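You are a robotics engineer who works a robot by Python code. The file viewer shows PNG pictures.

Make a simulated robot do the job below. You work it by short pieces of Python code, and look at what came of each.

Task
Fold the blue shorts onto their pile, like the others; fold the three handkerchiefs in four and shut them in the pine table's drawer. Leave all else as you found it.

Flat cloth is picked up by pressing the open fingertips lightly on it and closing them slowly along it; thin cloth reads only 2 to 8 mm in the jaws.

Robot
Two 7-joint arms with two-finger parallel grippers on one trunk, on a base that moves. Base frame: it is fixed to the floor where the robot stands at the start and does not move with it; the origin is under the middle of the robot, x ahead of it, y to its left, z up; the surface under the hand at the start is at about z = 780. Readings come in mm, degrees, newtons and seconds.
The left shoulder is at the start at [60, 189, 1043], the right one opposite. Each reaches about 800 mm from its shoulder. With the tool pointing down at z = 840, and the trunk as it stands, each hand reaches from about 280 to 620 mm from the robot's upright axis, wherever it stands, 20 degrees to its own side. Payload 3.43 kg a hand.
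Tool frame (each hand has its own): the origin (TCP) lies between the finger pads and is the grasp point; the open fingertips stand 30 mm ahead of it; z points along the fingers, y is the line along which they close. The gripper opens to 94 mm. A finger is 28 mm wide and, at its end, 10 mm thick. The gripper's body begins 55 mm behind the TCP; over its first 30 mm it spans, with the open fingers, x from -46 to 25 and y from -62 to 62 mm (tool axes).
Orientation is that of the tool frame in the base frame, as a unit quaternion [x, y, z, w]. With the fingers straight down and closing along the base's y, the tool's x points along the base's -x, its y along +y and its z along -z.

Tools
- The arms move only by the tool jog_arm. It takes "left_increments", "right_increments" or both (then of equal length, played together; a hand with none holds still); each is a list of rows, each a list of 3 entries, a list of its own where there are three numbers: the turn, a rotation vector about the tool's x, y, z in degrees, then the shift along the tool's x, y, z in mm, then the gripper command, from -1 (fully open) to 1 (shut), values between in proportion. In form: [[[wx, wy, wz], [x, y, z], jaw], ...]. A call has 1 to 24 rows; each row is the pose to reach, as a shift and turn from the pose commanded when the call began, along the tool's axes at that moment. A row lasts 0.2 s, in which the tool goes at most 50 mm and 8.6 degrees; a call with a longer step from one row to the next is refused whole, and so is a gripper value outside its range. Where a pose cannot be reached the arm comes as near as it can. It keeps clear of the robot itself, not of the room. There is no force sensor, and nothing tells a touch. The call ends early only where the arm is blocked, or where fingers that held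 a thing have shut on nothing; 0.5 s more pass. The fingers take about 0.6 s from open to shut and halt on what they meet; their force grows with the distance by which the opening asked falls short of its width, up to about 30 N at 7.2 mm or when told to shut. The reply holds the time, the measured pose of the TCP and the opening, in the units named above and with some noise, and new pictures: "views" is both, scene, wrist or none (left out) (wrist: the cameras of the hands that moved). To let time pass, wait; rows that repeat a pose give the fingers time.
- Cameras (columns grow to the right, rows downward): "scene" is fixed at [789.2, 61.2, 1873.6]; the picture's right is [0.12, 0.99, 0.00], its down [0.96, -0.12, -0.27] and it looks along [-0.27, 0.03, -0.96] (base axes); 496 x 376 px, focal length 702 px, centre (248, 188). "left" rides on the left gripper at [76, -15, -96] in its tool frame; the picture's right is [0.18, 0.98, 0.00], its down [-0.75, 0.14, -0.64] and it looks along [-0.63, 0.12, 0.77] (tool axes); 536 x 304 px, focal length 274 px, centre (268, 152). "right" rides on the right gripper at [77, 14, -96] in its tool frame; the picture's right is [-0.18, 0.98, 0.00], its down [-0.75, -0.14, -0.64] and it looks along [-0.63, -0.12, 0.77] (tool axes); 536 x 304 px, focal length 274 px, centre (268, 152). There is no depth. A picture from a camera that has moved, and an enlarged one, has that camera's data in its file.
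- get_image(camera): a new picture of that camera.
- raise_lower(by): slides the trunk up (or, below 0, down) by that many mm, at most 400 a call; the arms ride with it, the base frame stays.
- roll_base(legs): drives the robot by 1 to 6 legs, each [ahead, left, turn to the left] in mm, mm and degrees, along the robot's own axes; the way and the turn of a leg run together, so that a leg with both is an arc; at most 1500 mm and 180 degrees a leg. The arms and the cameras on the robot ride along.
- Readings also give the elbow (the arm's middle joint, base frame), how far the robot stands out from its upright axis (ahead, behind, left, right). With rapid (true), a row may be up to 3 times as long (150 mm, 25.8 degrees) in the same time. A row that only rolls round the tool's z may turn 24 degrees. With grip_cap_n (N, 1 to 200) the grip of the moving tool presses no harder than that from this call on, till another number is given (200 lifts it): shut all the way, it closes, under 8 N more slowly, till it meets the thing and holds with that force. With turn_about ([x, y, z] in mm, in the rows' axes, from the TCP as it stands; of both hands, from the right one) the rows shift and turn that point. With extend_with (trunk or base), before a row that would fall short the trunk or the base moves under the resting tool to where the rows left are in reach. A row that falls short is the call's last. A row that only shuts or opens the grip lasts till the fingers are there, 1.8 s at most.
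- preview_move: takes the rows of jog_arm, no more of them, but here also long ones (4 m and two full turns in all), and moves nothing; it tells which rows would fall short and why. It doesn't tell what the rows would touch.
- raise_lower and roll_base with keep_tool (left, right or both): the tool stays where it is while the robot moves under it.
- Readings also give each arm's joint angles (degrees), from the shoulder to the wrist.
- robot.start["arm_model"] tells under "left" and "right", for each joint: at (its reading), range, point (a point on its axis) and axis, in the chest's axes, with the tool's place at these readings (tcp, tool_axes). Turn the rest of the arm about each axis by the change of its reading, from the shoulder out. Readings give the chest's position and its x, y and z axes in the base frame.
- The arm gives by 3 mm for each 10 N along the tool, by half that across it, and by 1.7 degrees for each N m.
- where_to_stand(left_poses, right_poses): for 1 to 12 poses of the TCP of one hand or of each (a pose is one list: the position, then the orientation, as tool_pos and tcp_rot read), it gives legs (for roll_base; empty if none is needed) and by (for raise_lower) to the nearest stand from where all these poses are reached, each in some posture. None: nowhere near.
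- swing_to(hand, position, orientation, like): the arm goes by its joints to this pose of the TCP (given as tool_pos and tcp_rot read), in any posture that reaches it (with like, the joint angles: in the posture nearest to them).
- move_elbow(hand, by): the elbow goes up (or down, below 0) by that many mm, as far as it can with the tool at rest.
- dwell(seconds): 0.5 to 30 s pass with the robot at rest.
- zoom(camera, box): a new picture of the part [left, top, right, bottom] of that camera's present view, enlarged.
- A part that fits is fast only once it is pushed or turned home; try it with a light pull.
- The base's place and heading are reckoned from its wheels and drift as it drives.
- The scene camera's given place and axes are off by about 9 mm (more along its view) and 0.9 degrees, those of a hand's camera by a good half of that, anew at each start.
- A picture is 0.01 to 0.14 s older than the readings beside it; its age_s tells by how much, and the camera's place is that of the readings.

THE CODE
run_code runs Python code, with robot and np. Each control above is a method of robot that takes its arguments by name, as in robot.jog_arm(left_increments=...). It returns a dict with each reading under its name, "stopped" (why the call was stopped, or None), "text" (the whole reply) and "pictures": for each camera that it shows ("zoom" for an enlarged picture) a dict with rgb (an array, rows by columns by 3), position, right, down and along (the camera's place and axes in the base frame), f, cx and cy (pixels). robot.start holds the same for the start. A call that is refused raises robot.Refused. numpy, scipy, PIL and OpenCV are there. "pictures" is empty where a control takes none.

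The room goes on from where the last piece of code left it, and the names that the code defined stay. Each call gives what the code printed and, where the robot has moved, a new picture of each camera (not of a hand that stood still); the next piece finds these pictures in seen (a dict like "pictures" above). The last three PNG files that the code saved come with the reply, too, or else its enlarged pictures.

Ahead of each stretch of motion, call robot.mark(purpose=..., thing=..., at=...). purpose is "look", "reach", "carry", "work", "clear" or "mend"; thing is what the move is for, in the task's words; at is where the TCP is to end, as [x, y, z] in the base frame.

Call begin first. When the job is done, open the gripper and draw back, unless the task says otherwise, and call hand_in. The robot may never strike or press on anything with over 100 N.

Request:
begin()

```text
The code runs in /workdir/runs/start0.
t: 0.0
left_tool_pos: [432.2, 275.0, 998.4]
left_tcp_rot: [-0.002, 1.0, 0.001, -0.004]
left_grip_width: 94.0
left_joint angles: [12.8, 23.7, -7.7, 109.2, -0.3, 55.2, -12.4]
left_elbow: [196.9, 220.0, 1332.0]
right_tool_pos: [350.0, -49.0, 917.5]
right_tcp_rot: [0.003, 1.0, -0.001, 0.0]
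right_grip_width: 94.0
right_joint angles: [-25.8, 9.7, 19.1, 115.3, -0.2, 35.9, 26.3]
right_elbow: [179.9, -130.9, 1322.1]
trunk travel left (down, up): [-615.0, 375.0]
robot x, y, heading: [-1.1, 1.8, -0.0]
stands out: [480.0, 230.0, 330.0, 280.0]
chest position: [1.3, 0.5, 1042.7]
chest axes: [[1.0, 0.0, -0.0013], [0.0, 1.0, -0.0006], [0.0013, 0.0006, 1.0]]
at 0 s; pictures: scene, right, left
```

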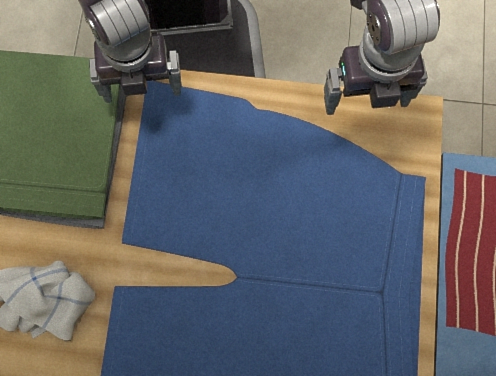

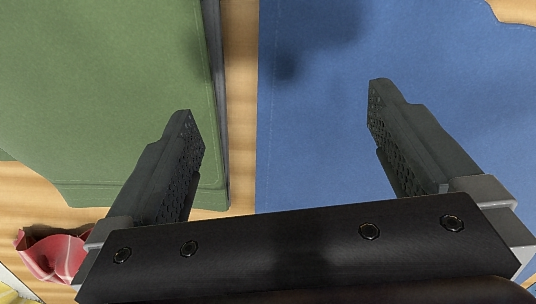

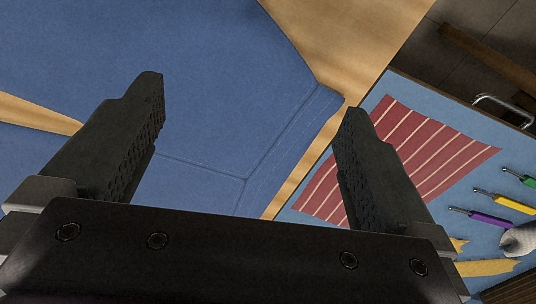

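```python
import json
from PIL import Image
s=robot.start
for k,v in s.items():
    if k not in('pictures',): print(k, v)
for c,p in s['pictures'].items():
    print(c,{k:v for k,v in p.items() if k!='rgb'})
def save(p,name,sc=1):
    im=Image.fromarray(np.asarray(p['rgb']).astype('uint8'))
    if sc!=1: im=im.resize((int(im.width*sc),int(im.height*sc)),Image.LANCZOS)
    im.save(name)
for c in ['scene','left','right']:
    save(s['pictures'][c],c+'0.png',2.5)
```

```text
stopped None
text t: 0.0
left_tool_pos: [432.2, 275.0, 998.4]
left_tcp_rot: [-0.002, 1.0, 0.001, -0.004]
left_grip_width: 94.0
left_joint angles: [12.8, 23.7, -7.7, 109.2, -0.3, 55.2, -12.4]
left_elbow: [196.9, 220.0, 1332.0]
right_tool_pos: [350.0, -49.0, 917.5]
right_tcp_rot: [0.003, 1.0, -0.001, 0.0]
right_grip_width: 94.0
right_joint angles: [-25.8, 9.7, 19.1, 115.3, -0.2, 35.9, 26.3]
right_elbow: [179.9, -130.9, 1322.1]
trunk travel left (down, up): [-615.0, 375.0]
robot x, y, heading: [-1.1, 1.8, -0.0]
stands out: [480.0, 230.0, 330.0, 280.0]
chest position: [1.3, 0.5, 1042.7]
chest axes: [[1.0, 0.0, -0.0013], [0.0, 1.0, -0.0006], [0.0013, 0.0006, 1.0]]
t 0.0
left_tool_pos [432.2, 275.0, 998.4]
left_tcp_rot [-0.002, 1.0, 0.001, -0.004]
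left_grip_width 94.0
left_joint angles [12.8, 23.7, -7.7, 109.2, -0.3, 55.2, -12.4]
left_elbow [196.9, 220.0, 1332.0]
right_tool_pos [350.0, -49.0, 917.5]
right_tcp_rot [0.003, 1.0, -0.001, 0.0]
right_grip_width 94.0
right_joint angles [-25.8, 9.7, 19.1, 115.3, -0.2, 35.9, 26.3]
right_elbow [179.9, -130.9, 1322.1]
trunk travel left (down, up) [-615.0, 375.0]
robot x, y, heading [-1.1, 1.8, -0.0]
stands out [480.0, 230.0, 330.0, 280.0]
chest position [1.3, 0.5, 1042.7]
chest axes [[1.0, 0.0, -0.0013], [0.0, 1.0, -0.0006], [0.0013, 0.0006, 1.0]]
arm_model {'left': {'at': [12.85, 23.68, -7.75, 109.19, -0.27, 55.18, -12.35], 'range': [[-129.0, 129.0], [-18.0, 155.0], [-26.0, 95.0], [2.0, 147.0], [-164.0, 164.0], [-115.0, 55.0], [-172.0, 172.0]], 'point': [[58.8, 188.3, -99.4], [58.7, 188.2, 0.6], [120.6, 202.3, 146.1], [195.4, 219.3, 289.3], [283.9, 239.5, 268.0], [430.8, 273.0, 162.4], [430.4, 273.2, 92.4]], 'axis': [[-0.0013, -0.0006, 1.0], [-0.2223, 0.975, 0.0003], [-0.2223, 0.975, 0.0003], [-0.2223, 0.975, 0.0003], [-0.7983, -0.1822, 0.5741], [-0.2197, 0.9756, 0.0042], [0.0046, -0.0033, 1.0]], 'slides': [False, False, False, False, False, False, False], 'tcp': [429.8, 273.7, -42.6], 'tool_axes': [[-1.0, -0.0059, 0.0046], [-0.0059, 1.0, 0.0033], [-0.0046, 0.0033, -1.0]]}, 'right': {'at': [-25.83, 9.66, 19.15, 115.25, -0.21, 35.86, 26.34], 'range': [[-129.0, 129.0], [-18.0, 155.0], [-26.0, 95.0], [2.0, 147.0], [-164.0, 164.0], [-115.0, 55.0], [-172.0, 172.0]], 'point': [[58.8, -189.4, -99.6], [58.7, -189.5, 0.4], [82.4, -177.9, 156.9], [178.5, -131.4, 279.5], [249.5, -97.0, 229.8], [346.9, -49.9, 81.1], [347.1, -50.0, 11.1]], 'axis': [[0.0013, 0.0006, -1.0], [-0.4357, 0.9001, 0.0], [-0.4357, 0.9001, 0.0], [-0.4357, 0.9001, 0.0], [0.5293, 0.2562, -0.8088], [-0.4384, 0.8988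, -0.0022], [0.0034, -0.0007, -1.0]], 'slides': [False, False, False, False, False, False, False], 'tcp': [347.6, -50.1, -123.9], 'tool_axes': [[-1.0, 0.006, -0.0034], [0.006, 1.0, -0.0007], [0.0034, -0.0007, -1.0]]}}
scene {'position': array([ 789.2,   61.2, 1873.6]), 'right': array([0.1198, 0.9928, 0.    ]), 'down': array([ 0.9556, -0.1153, -0.2712]), 'along': array([-0.2693,  0.0325, -0.9625]), 'f': 701.6, 'cx': 248.0, 'cy': 188.0, 'age_s': 0.098}
right {'position': array([ 273.9,  -33.5, 1013.7]), 'right': array([ 0.1893,  0.9819, -0.0028]), 'down': array([ 0.7526, -0.1432,  0.6427]), 'along': array([ 0.6308, -0.1238, -0.766 ]), 'f': 274.3, 'cx': 268.0, 'cy': 152.0, 'age_s': 0.021}
left {'position': array([ 356.3,  259.2, 1094.9]), 'right': array([-0.1905,  0.9817,  0.0024]), 'down': array([0.7576, 0.1455, 0.6363]), 'along': array([ 0.6243,  0.123 , -0.7714]), 'f': 274.3, 'cx': 268.0, 'cy': 152.0, 'age_s': 0.03}
at 0 s; pictures: scene0.png, left0.png, right0.png
```

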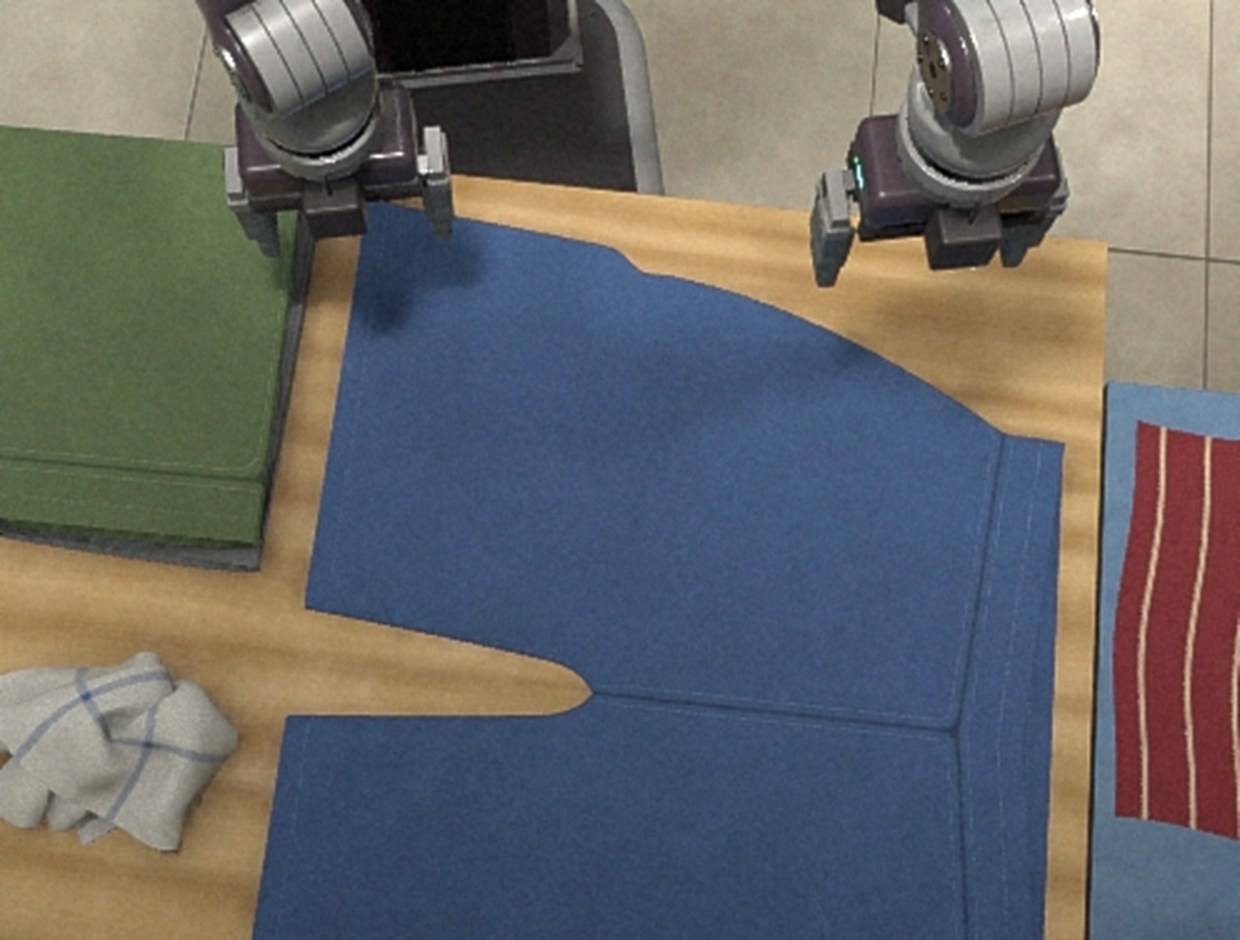

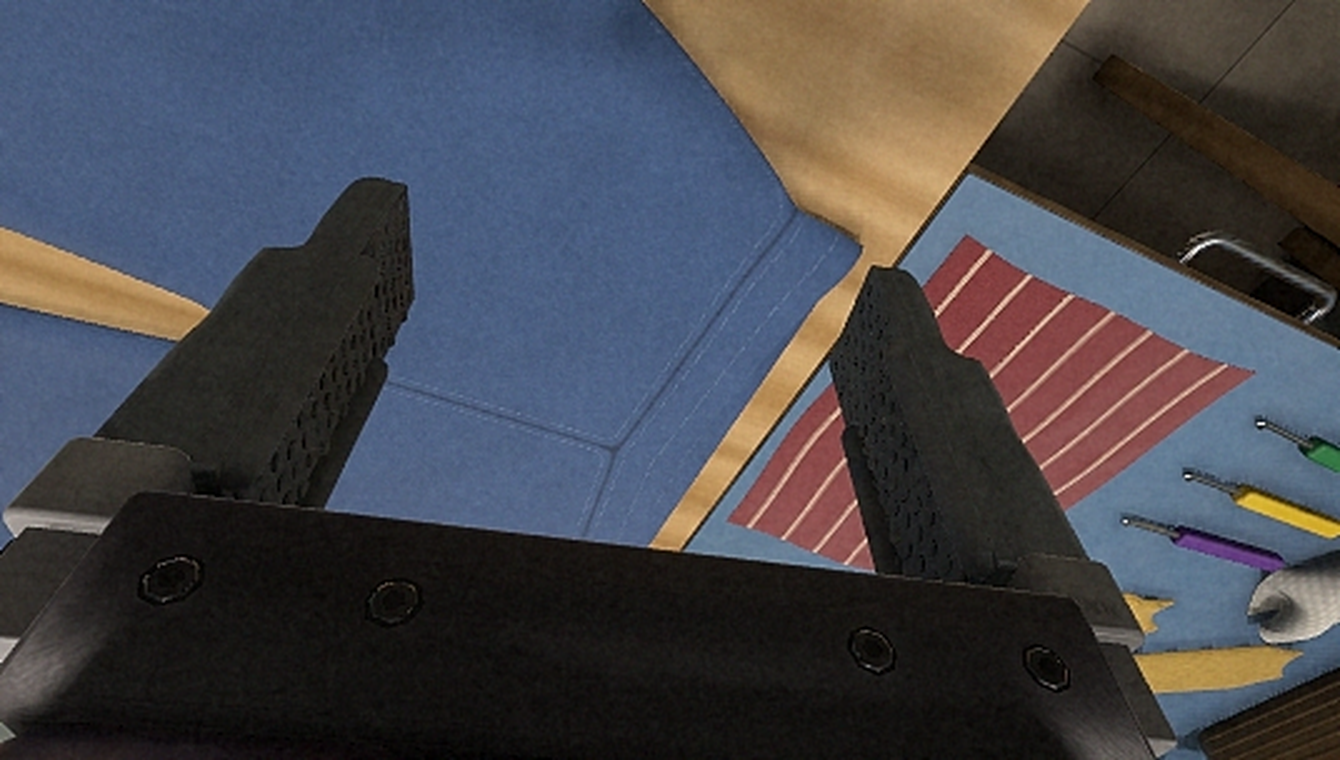

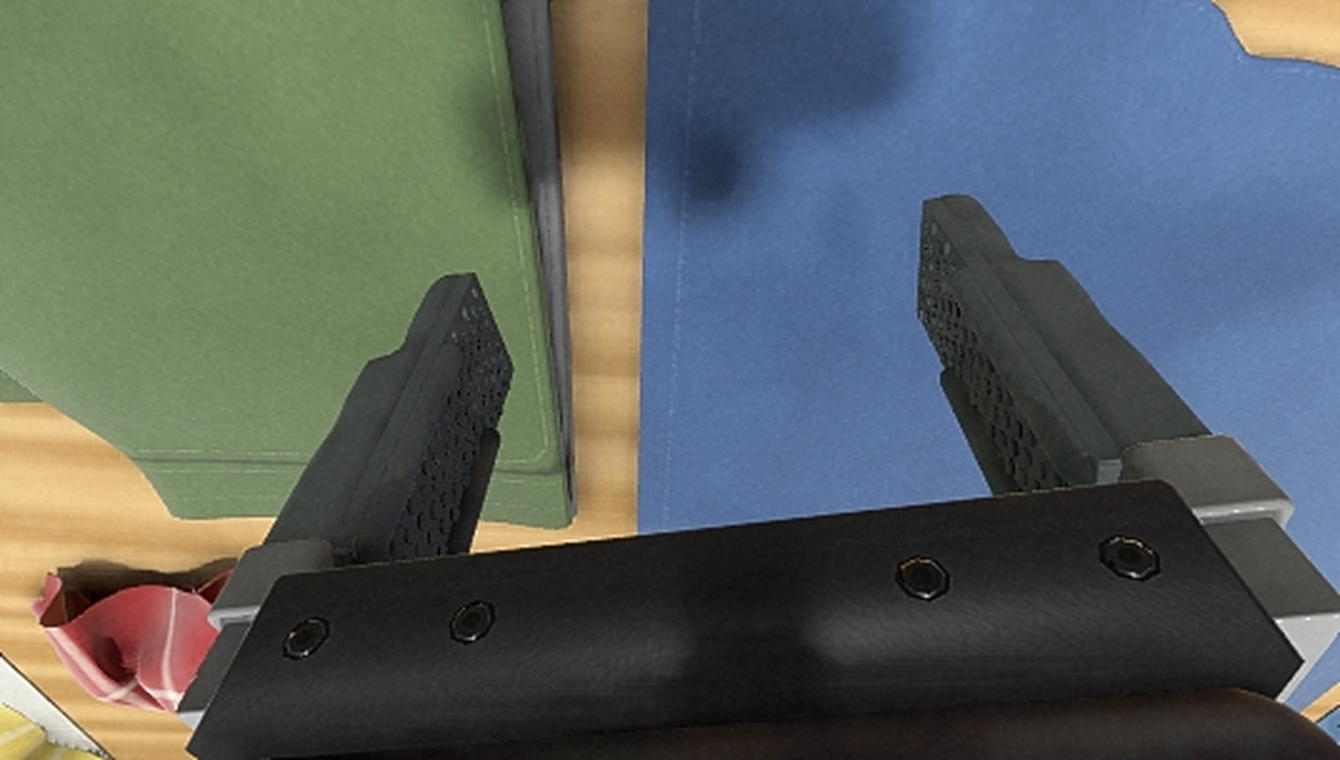

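```python
import cv2
from scipy.spatial.transform import Rotation as R
from PIL import ImageDraw
def ray(p,u,v):
    d=np.array(p['along'])+np.array(p['right'])*(u-p['cx'])/p['f']+np.array(p['down'])*(v-p['cy'])/p['f']
    return np.array(p['position'],float),d
def bp(p,u,v,z=780):
    o,d=ray(p,u,v); return o+d*(z-o[2])/d[2]
def proj(p,X):
    X=np.asarray(X,float)-np.array(p['position']); zz=X@np.array(p['along'])
    return np.stack([p['cx']+p['f']*(X@np.array(p['right']))/zz,p['cy']+p['f']*(X@np.array(p['down']))/zz],-1),zz
def ortho(p,xr,yr,z=780,s=1.0,grid=50,name=None):
    # image up = +x, left = +y
    H=int((xr[1]-xr[0])*s);W=int((yr[1]-yr[0])*s)
    xs=xr[1]-(np.arange(H)+.5)/s; ys=yr[1]-(np.arange(W)+.5)/s
    X,Y=np.meshgrid(xs,ys,indexing='ij')
    uv,zz=proj(p,np.stack([X,Y,np.full_like(X,z)],-1))
    uv[zz<=0]=-100
    im=cv2.remap(np.asarray(p['rgb']).astype('uint8'),(uv[...,0]-.5).astype('float32'),(uv[...,1]-.5).astype('float32'),cv2.INTER_CUBIC)
    I=Image.fromarray(im)
    if grid:
        d=ImageDraw.Draw(I,'RGBA')
        for x in range(int(np.ceil(xr[0]/grid))*grid,int(xr[1])+1,grid):
            r=(xr[1]-x)*s; d.line([(0,r),(W,r)],fill=(255,255,255,70)); d.text((2,r-11),str(x),fill=(255,255,0))
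        for y in range(int(np.ceil(yr[0]/grid))*grid,int(yr[1])+1,grid):
            c=(yr[1]-y)*s; d.line([(c,0),(c,H)],fill=(255,255,255,70)); d.text((c+2,2),str(y),fill=(255,255,0))
    if name: I.save(name)
    return I
P=s['pictures']
ortho(P['scene'],(150,900),(-400,600),s=1.3,name='a.png')
ortho(P['left'],(150,1200),(-200,1200),s=0.9,name='b.png')
ortho(P['right'],(150,1200),(-1000,400),s=0.9,name='c.png')
```

```text
at 0 s; pictures: a.png, b.png, c.png
```

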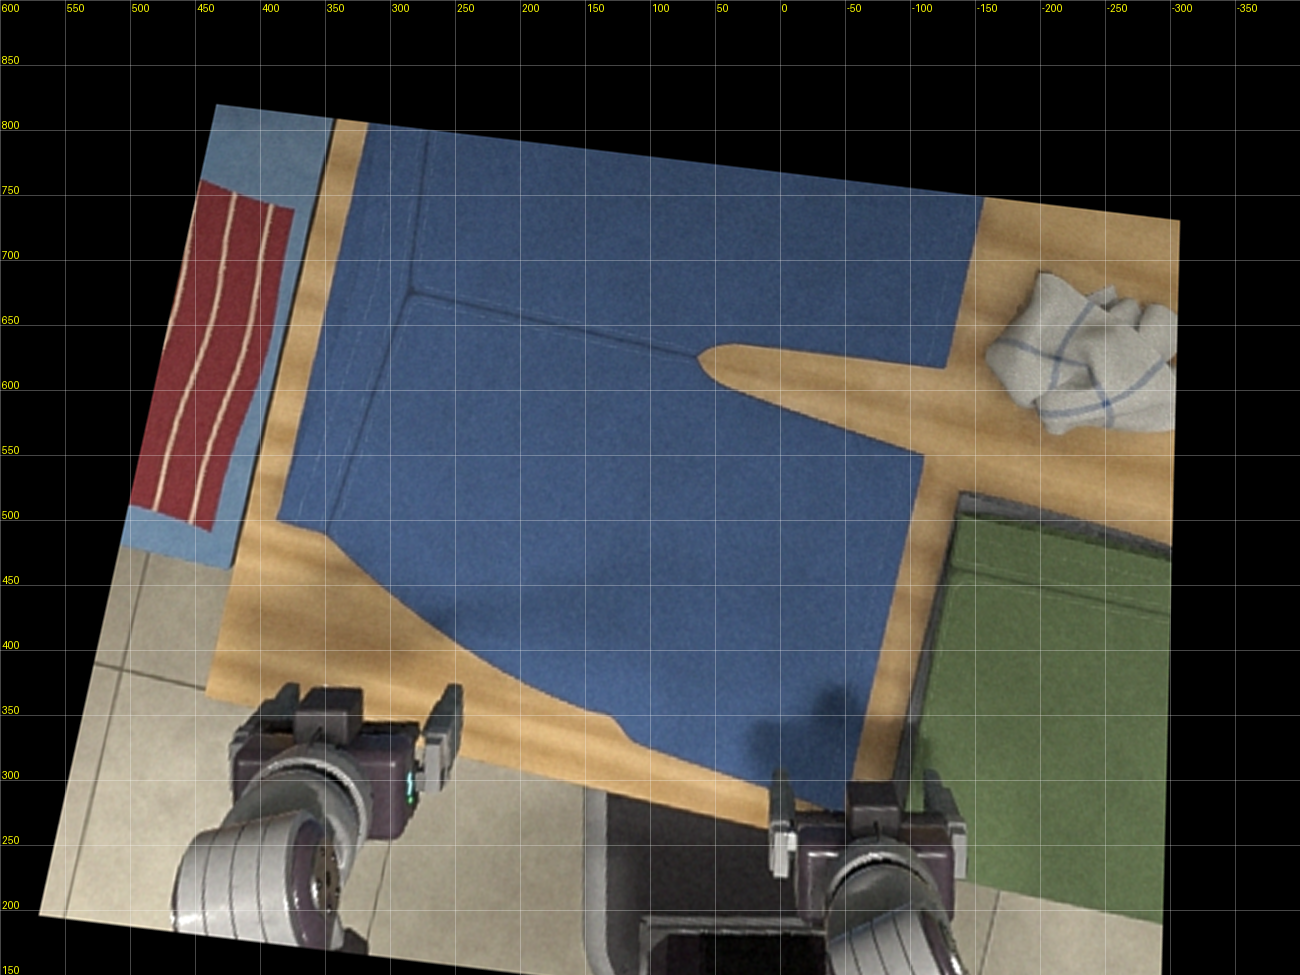

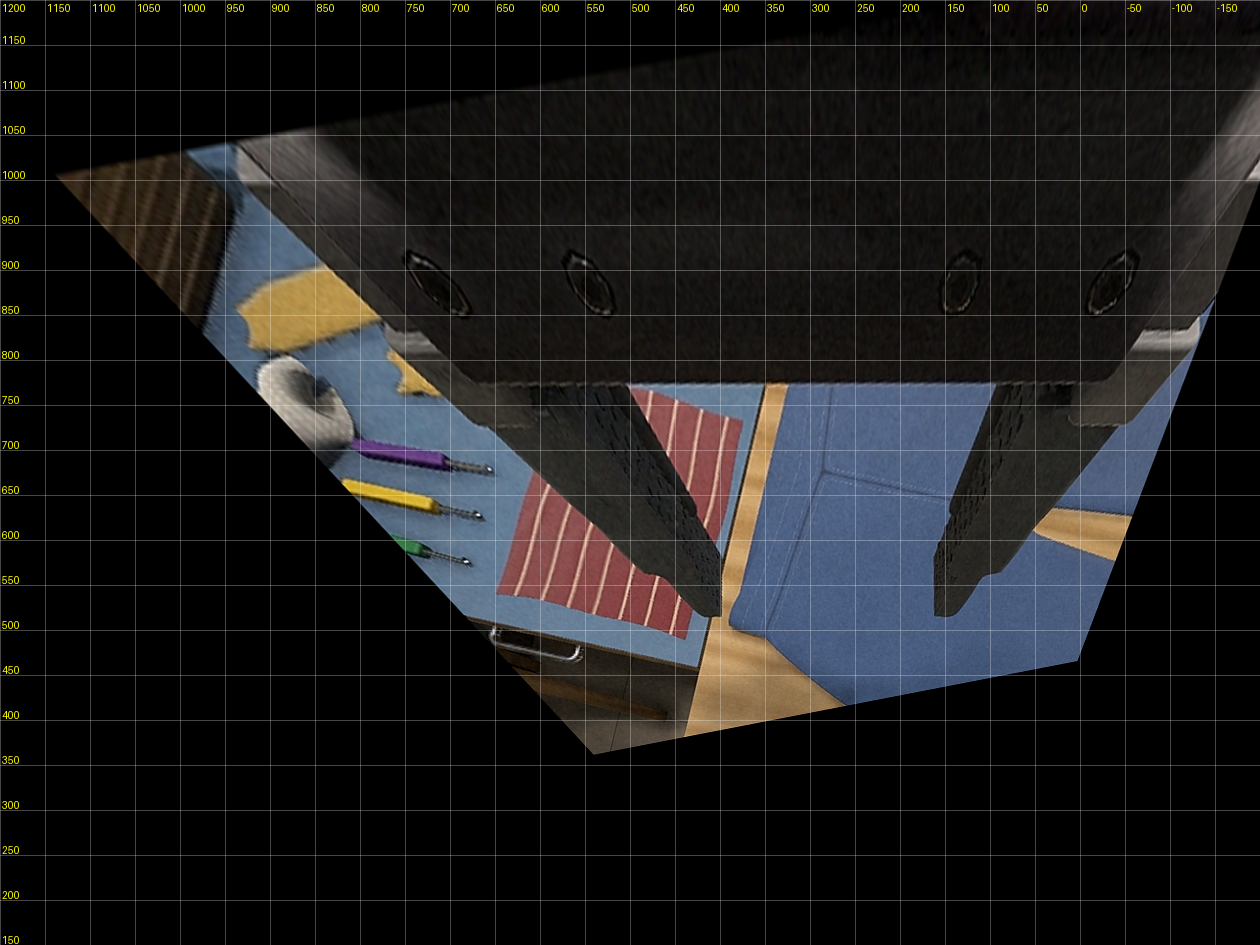

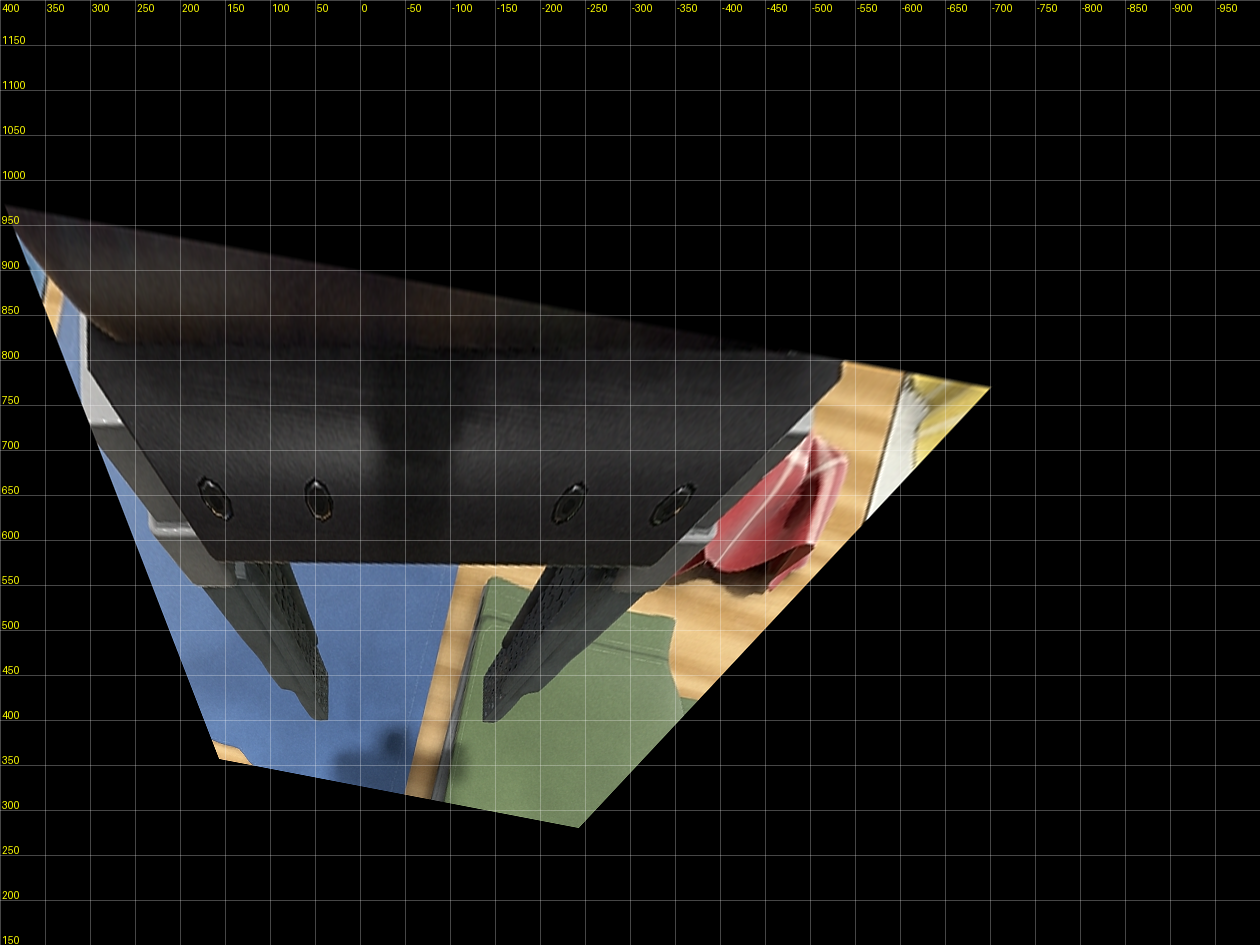

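```python
robot.mark(purpose="look",thing="the shorts, their pile and the handkerchiefs",at=[350,-49,1260])
r=robot.raise_lower(by=340)
print(r['text'])
def shot(c):
    return robot.get_image(camera=c)['pictures'][c]
def saverot(p,name,sc=2.5):
    im=Image.fromarray(np.asarray(p['rgb']).astype('uint8')).rotate(180)
    im=im.resize((int(im.width*sc),int(im.height*sc)),Image.LANCZOS); im.save(name)
L1=shot('left');R1=shot('right');S1=shot('scene')
saverot(L1,'a.png');saverot(R1,'b.png')
```

```text
t: 4.4
left_tool_pos: [432.6, 274.9, 1337.2]
left_tcp_rot: [-0.002, 1.0, 0.001, -0.004]
left_grip_width: 94.0
left_joint angles: [12.8, 23.9, -7.9, 109.3, -0.2, 55.1, -12.3]
left_elbow: [198.1, 219.9, 1671.1]
right_tool_pos: [350.8, -48.9, 1256.5]
right_tcp_rot: [0.003, 1.0, -0.001, 0.0]
right_grip_width: 94.0
right_joint angles: [-25.8, 9.8, 19.3, 115.1, -0.2, 35.8, 26.3]
right_elbow: [180.9, -130.0, 1662.1]
trunk travel left (down, up): [-955.0, 35.0]
robot x, y, heading: [-1.1, 1.8, -0.0]
stands out: [480.0, 230.0, 330.0, 280.0]
chest position: [1.9, 0.8, 1382.8]
chest axes: [[1.0, 0.0, -0.0013], [0.0, 1.0, -0.0006], [0.0013, 0.0006, 1.0]]
at 4 s; pictures: scene, right, left, a.png, b.png
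```

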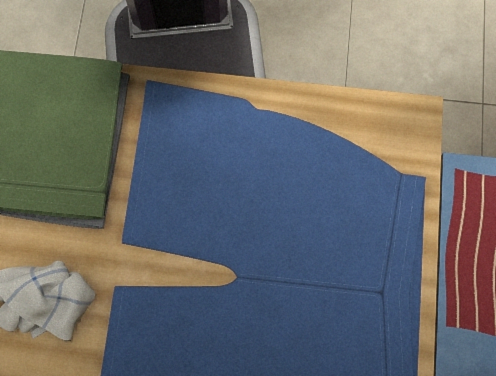

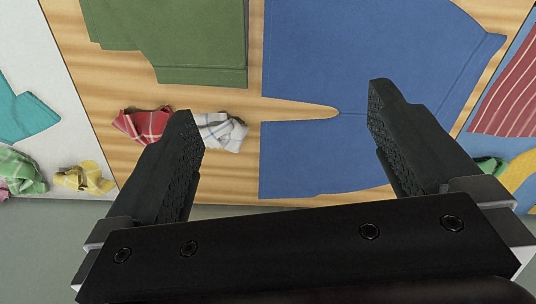

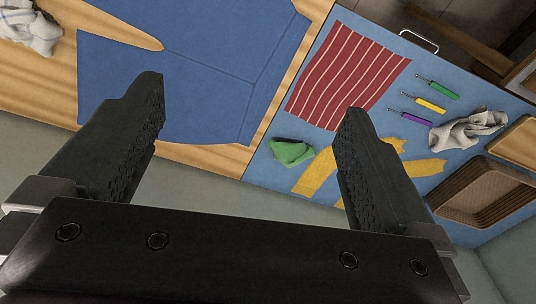

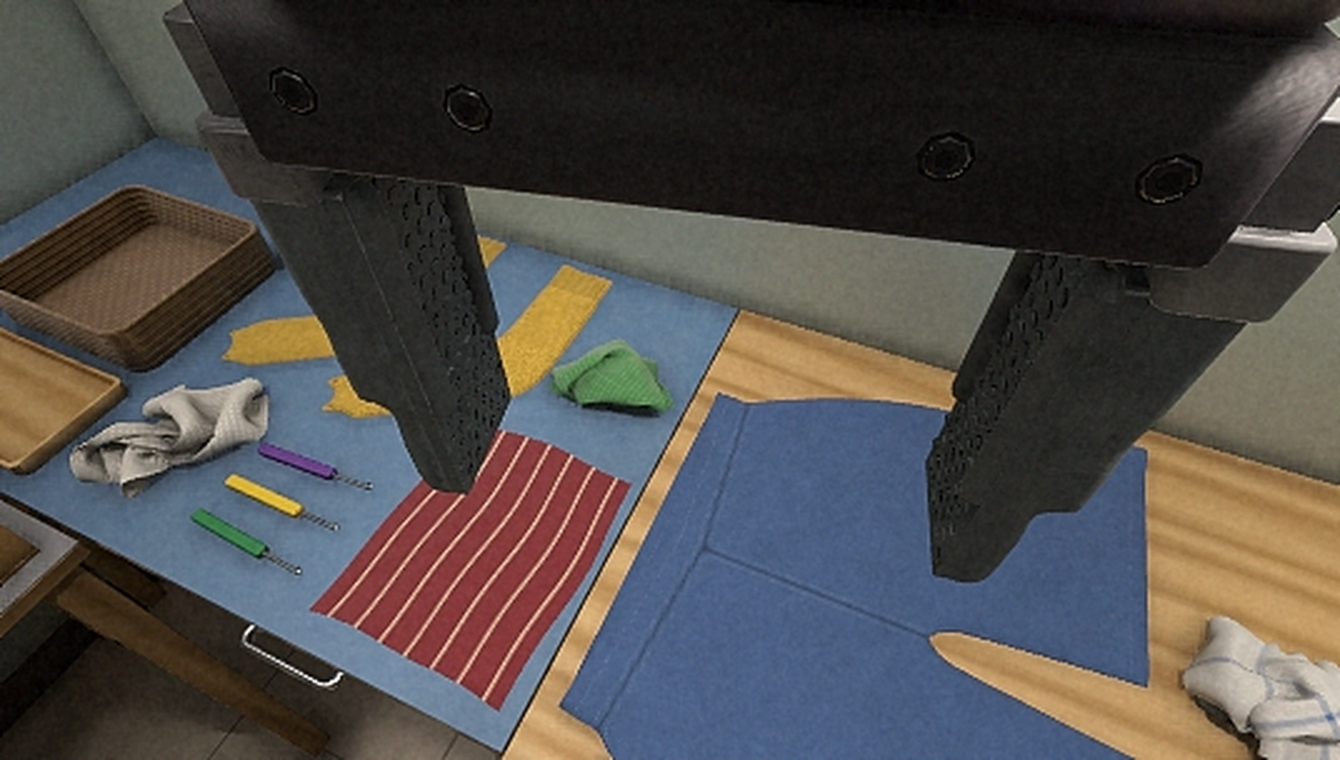

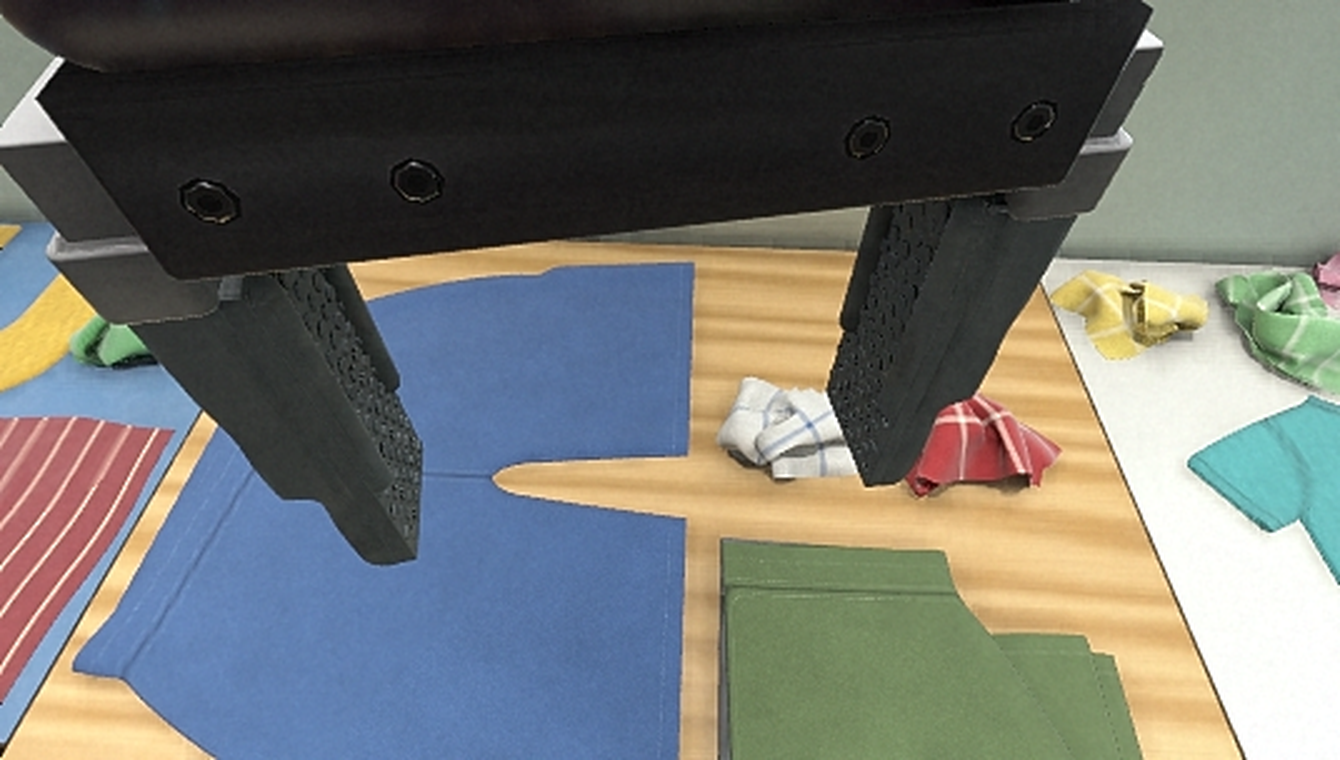

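```python
def zm(c,box,name=None,rot=True,sc=None):
    p=robot.zoom(camera=c,box=list(box))['pictures']['zoom']
    im=Image.fromarray(np.asarray(p['rgb']).astype('uint8'))
    if rot: im=im.rotate(180)
    if sc: im=im.resize((int(im.width*sc),int(im.height*sc)),Image.LANCZOS)
    if name: im.save(name)
    return p
z1=zm('right',(0,130,130,215),'a.png',sc=2);print(z1['rgb'].shape,z1['f'],z1['cx'],z1['cy'])
z2=zm('right',(100,85,260,175),'b.png',sc=2)
z3=zm('left',(255,10,425,180),'c.png',sc=2);print(z3['rgb'].shape)
```

```text
(304, 536, 3) 980.9 958.5 78.7
(304, 536, 3)
at 4 s; pictures: a.png, b.png, c.png
```

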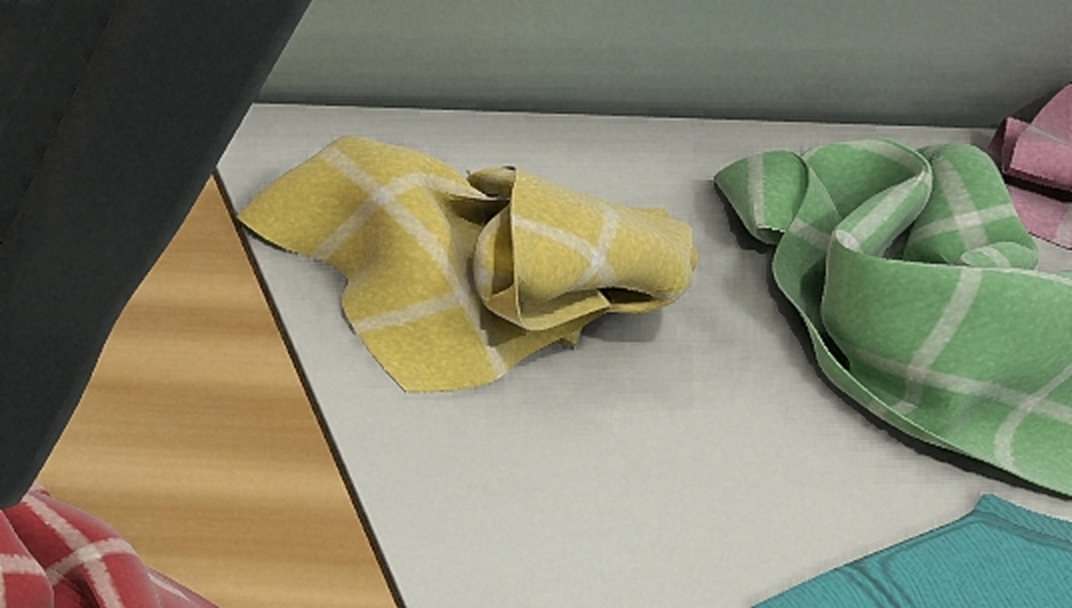

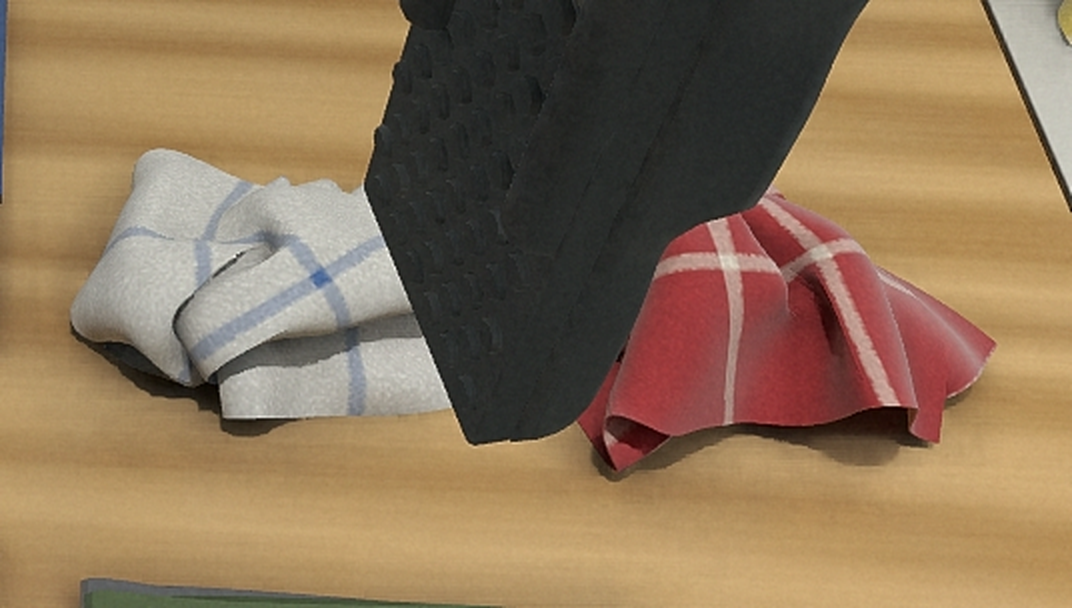

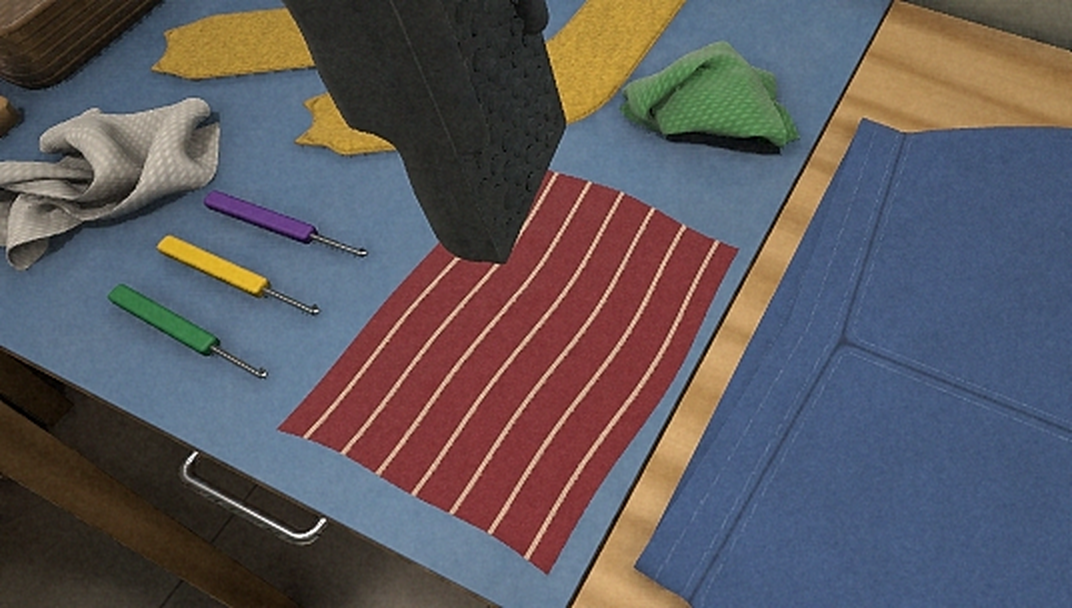

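```python
ortho(L1,(300,1200),(-300,1300),s=0.85,name='a.png')
ortho(R1,(200,1100),(-1100,500),s=0.85,name='b.png')
ortho(S1,(150,900),(-400,600),s=1.3,name='c.png')
```

```text
at 4 s; pictures: a.png, b.png, c.png
```

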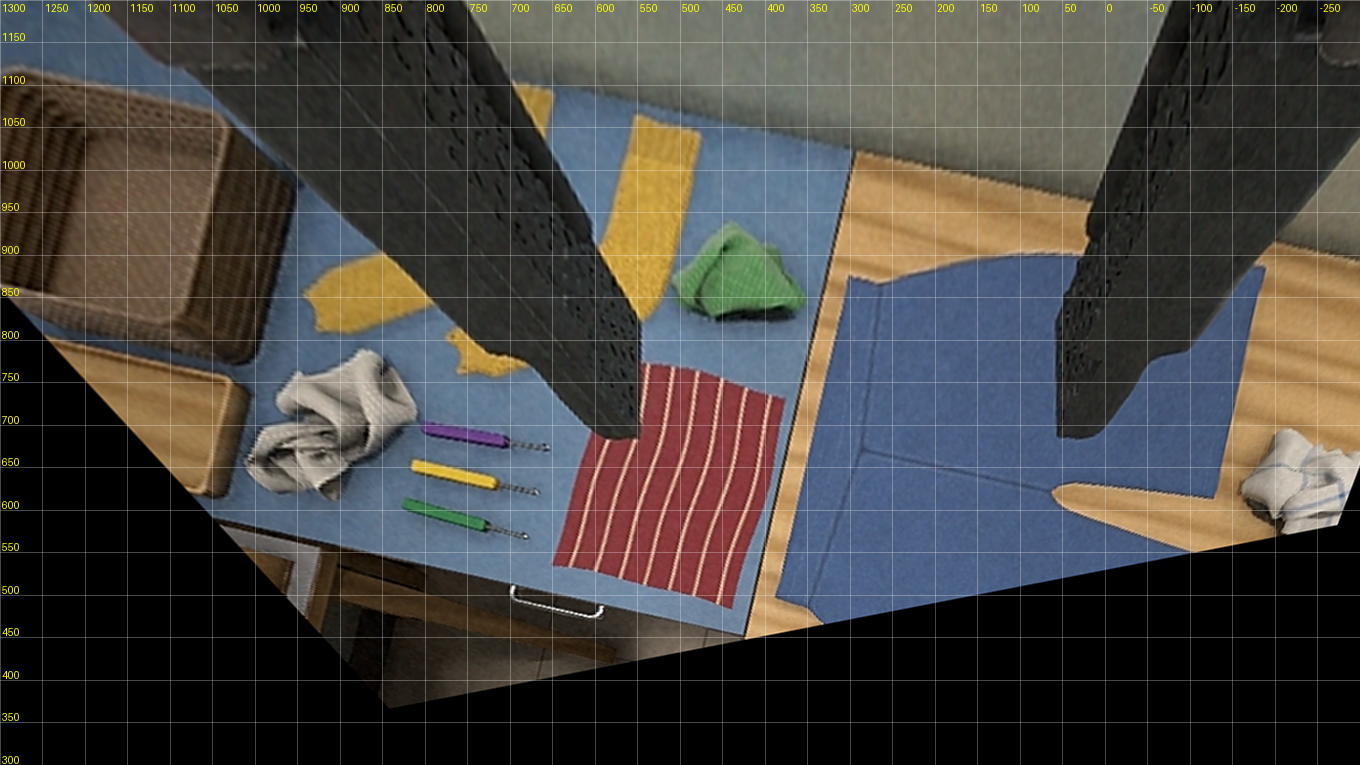

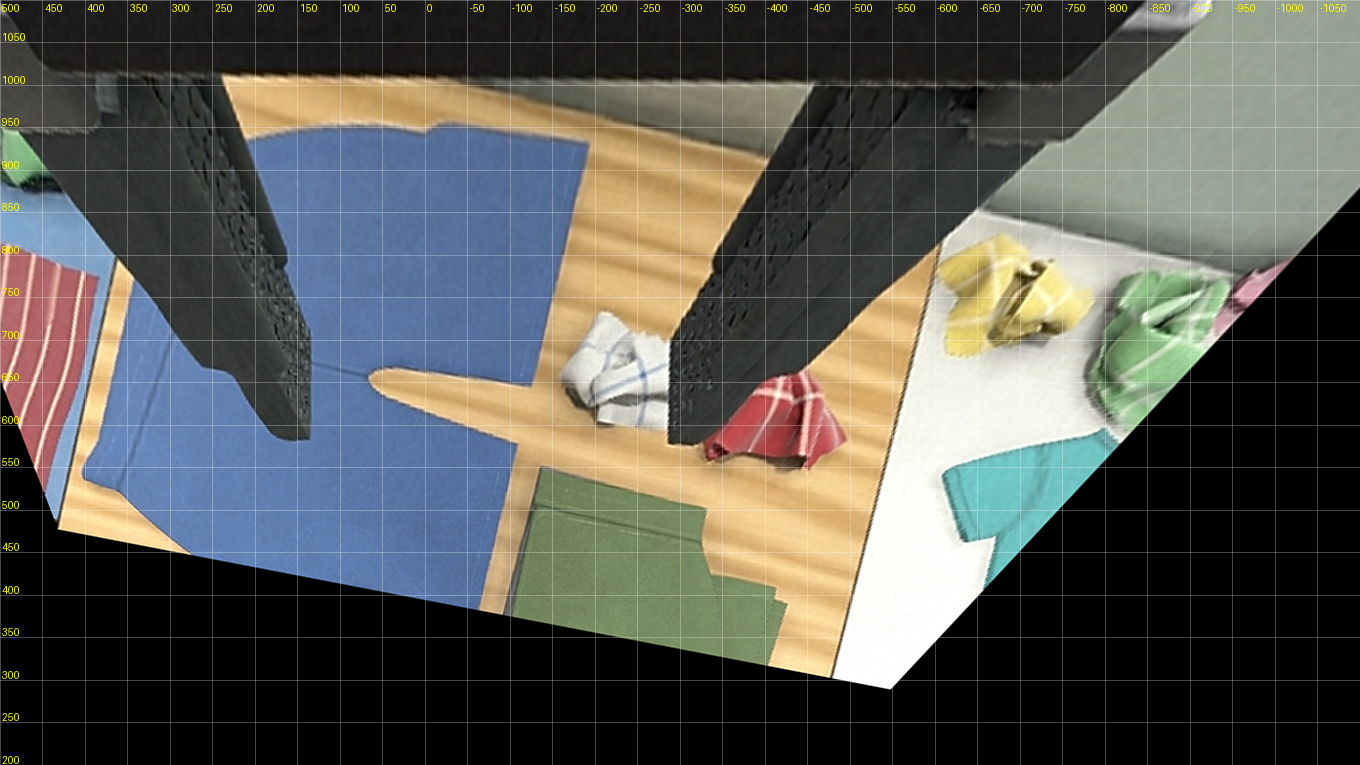

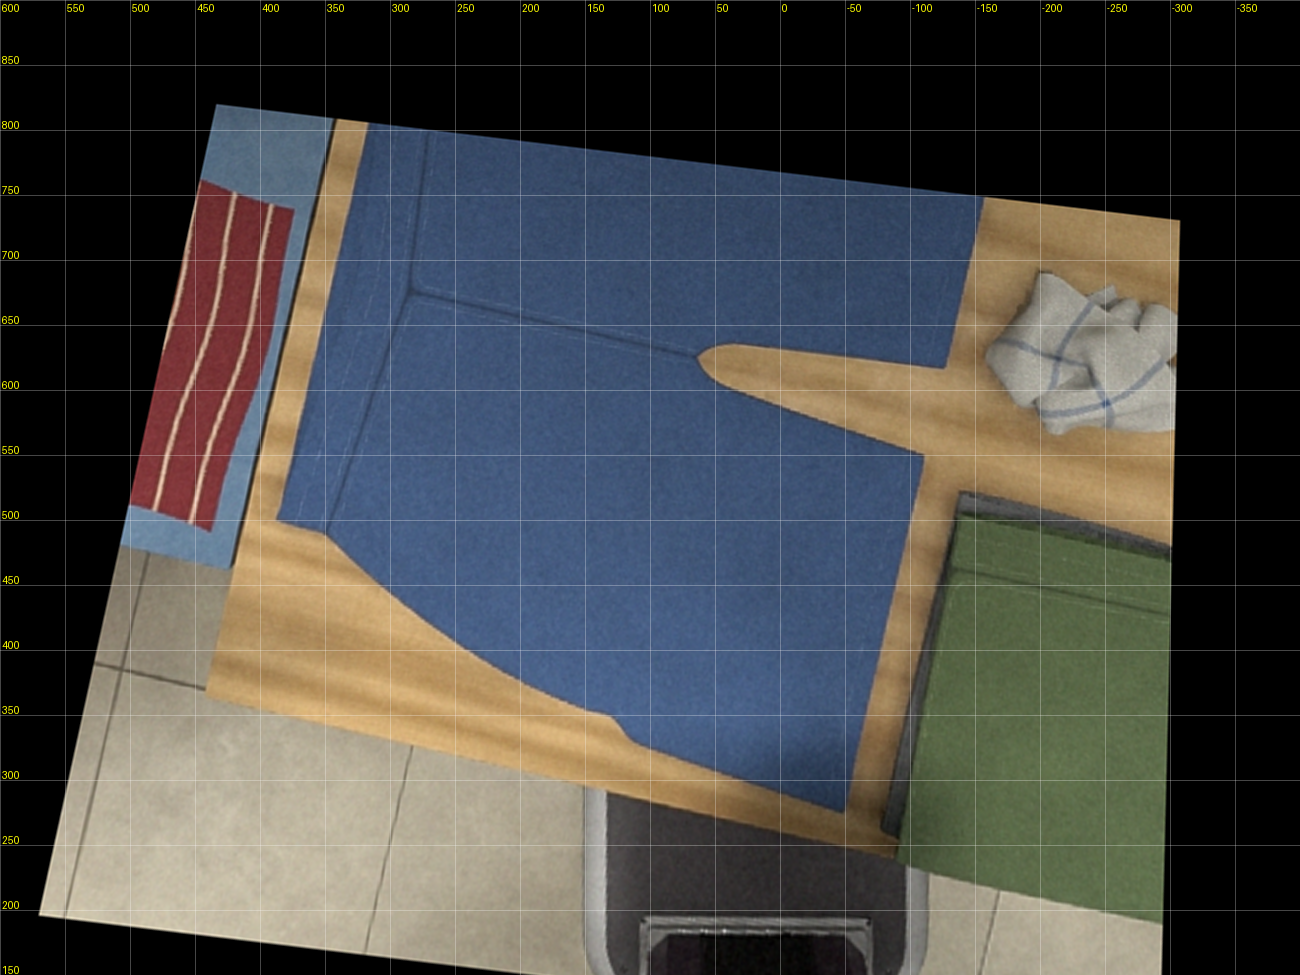

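```python
z1=zm('right',(60,0,280,125),'a.png',sc=2.2)
z2=zm('scene',(0,40,160,160),'b.png',sc=2)
z3=zm('scene',(0,130,160,250),'c.png',sc=2)
```

```text
at 4 s; pictures: a.png, b.png, c.png
```

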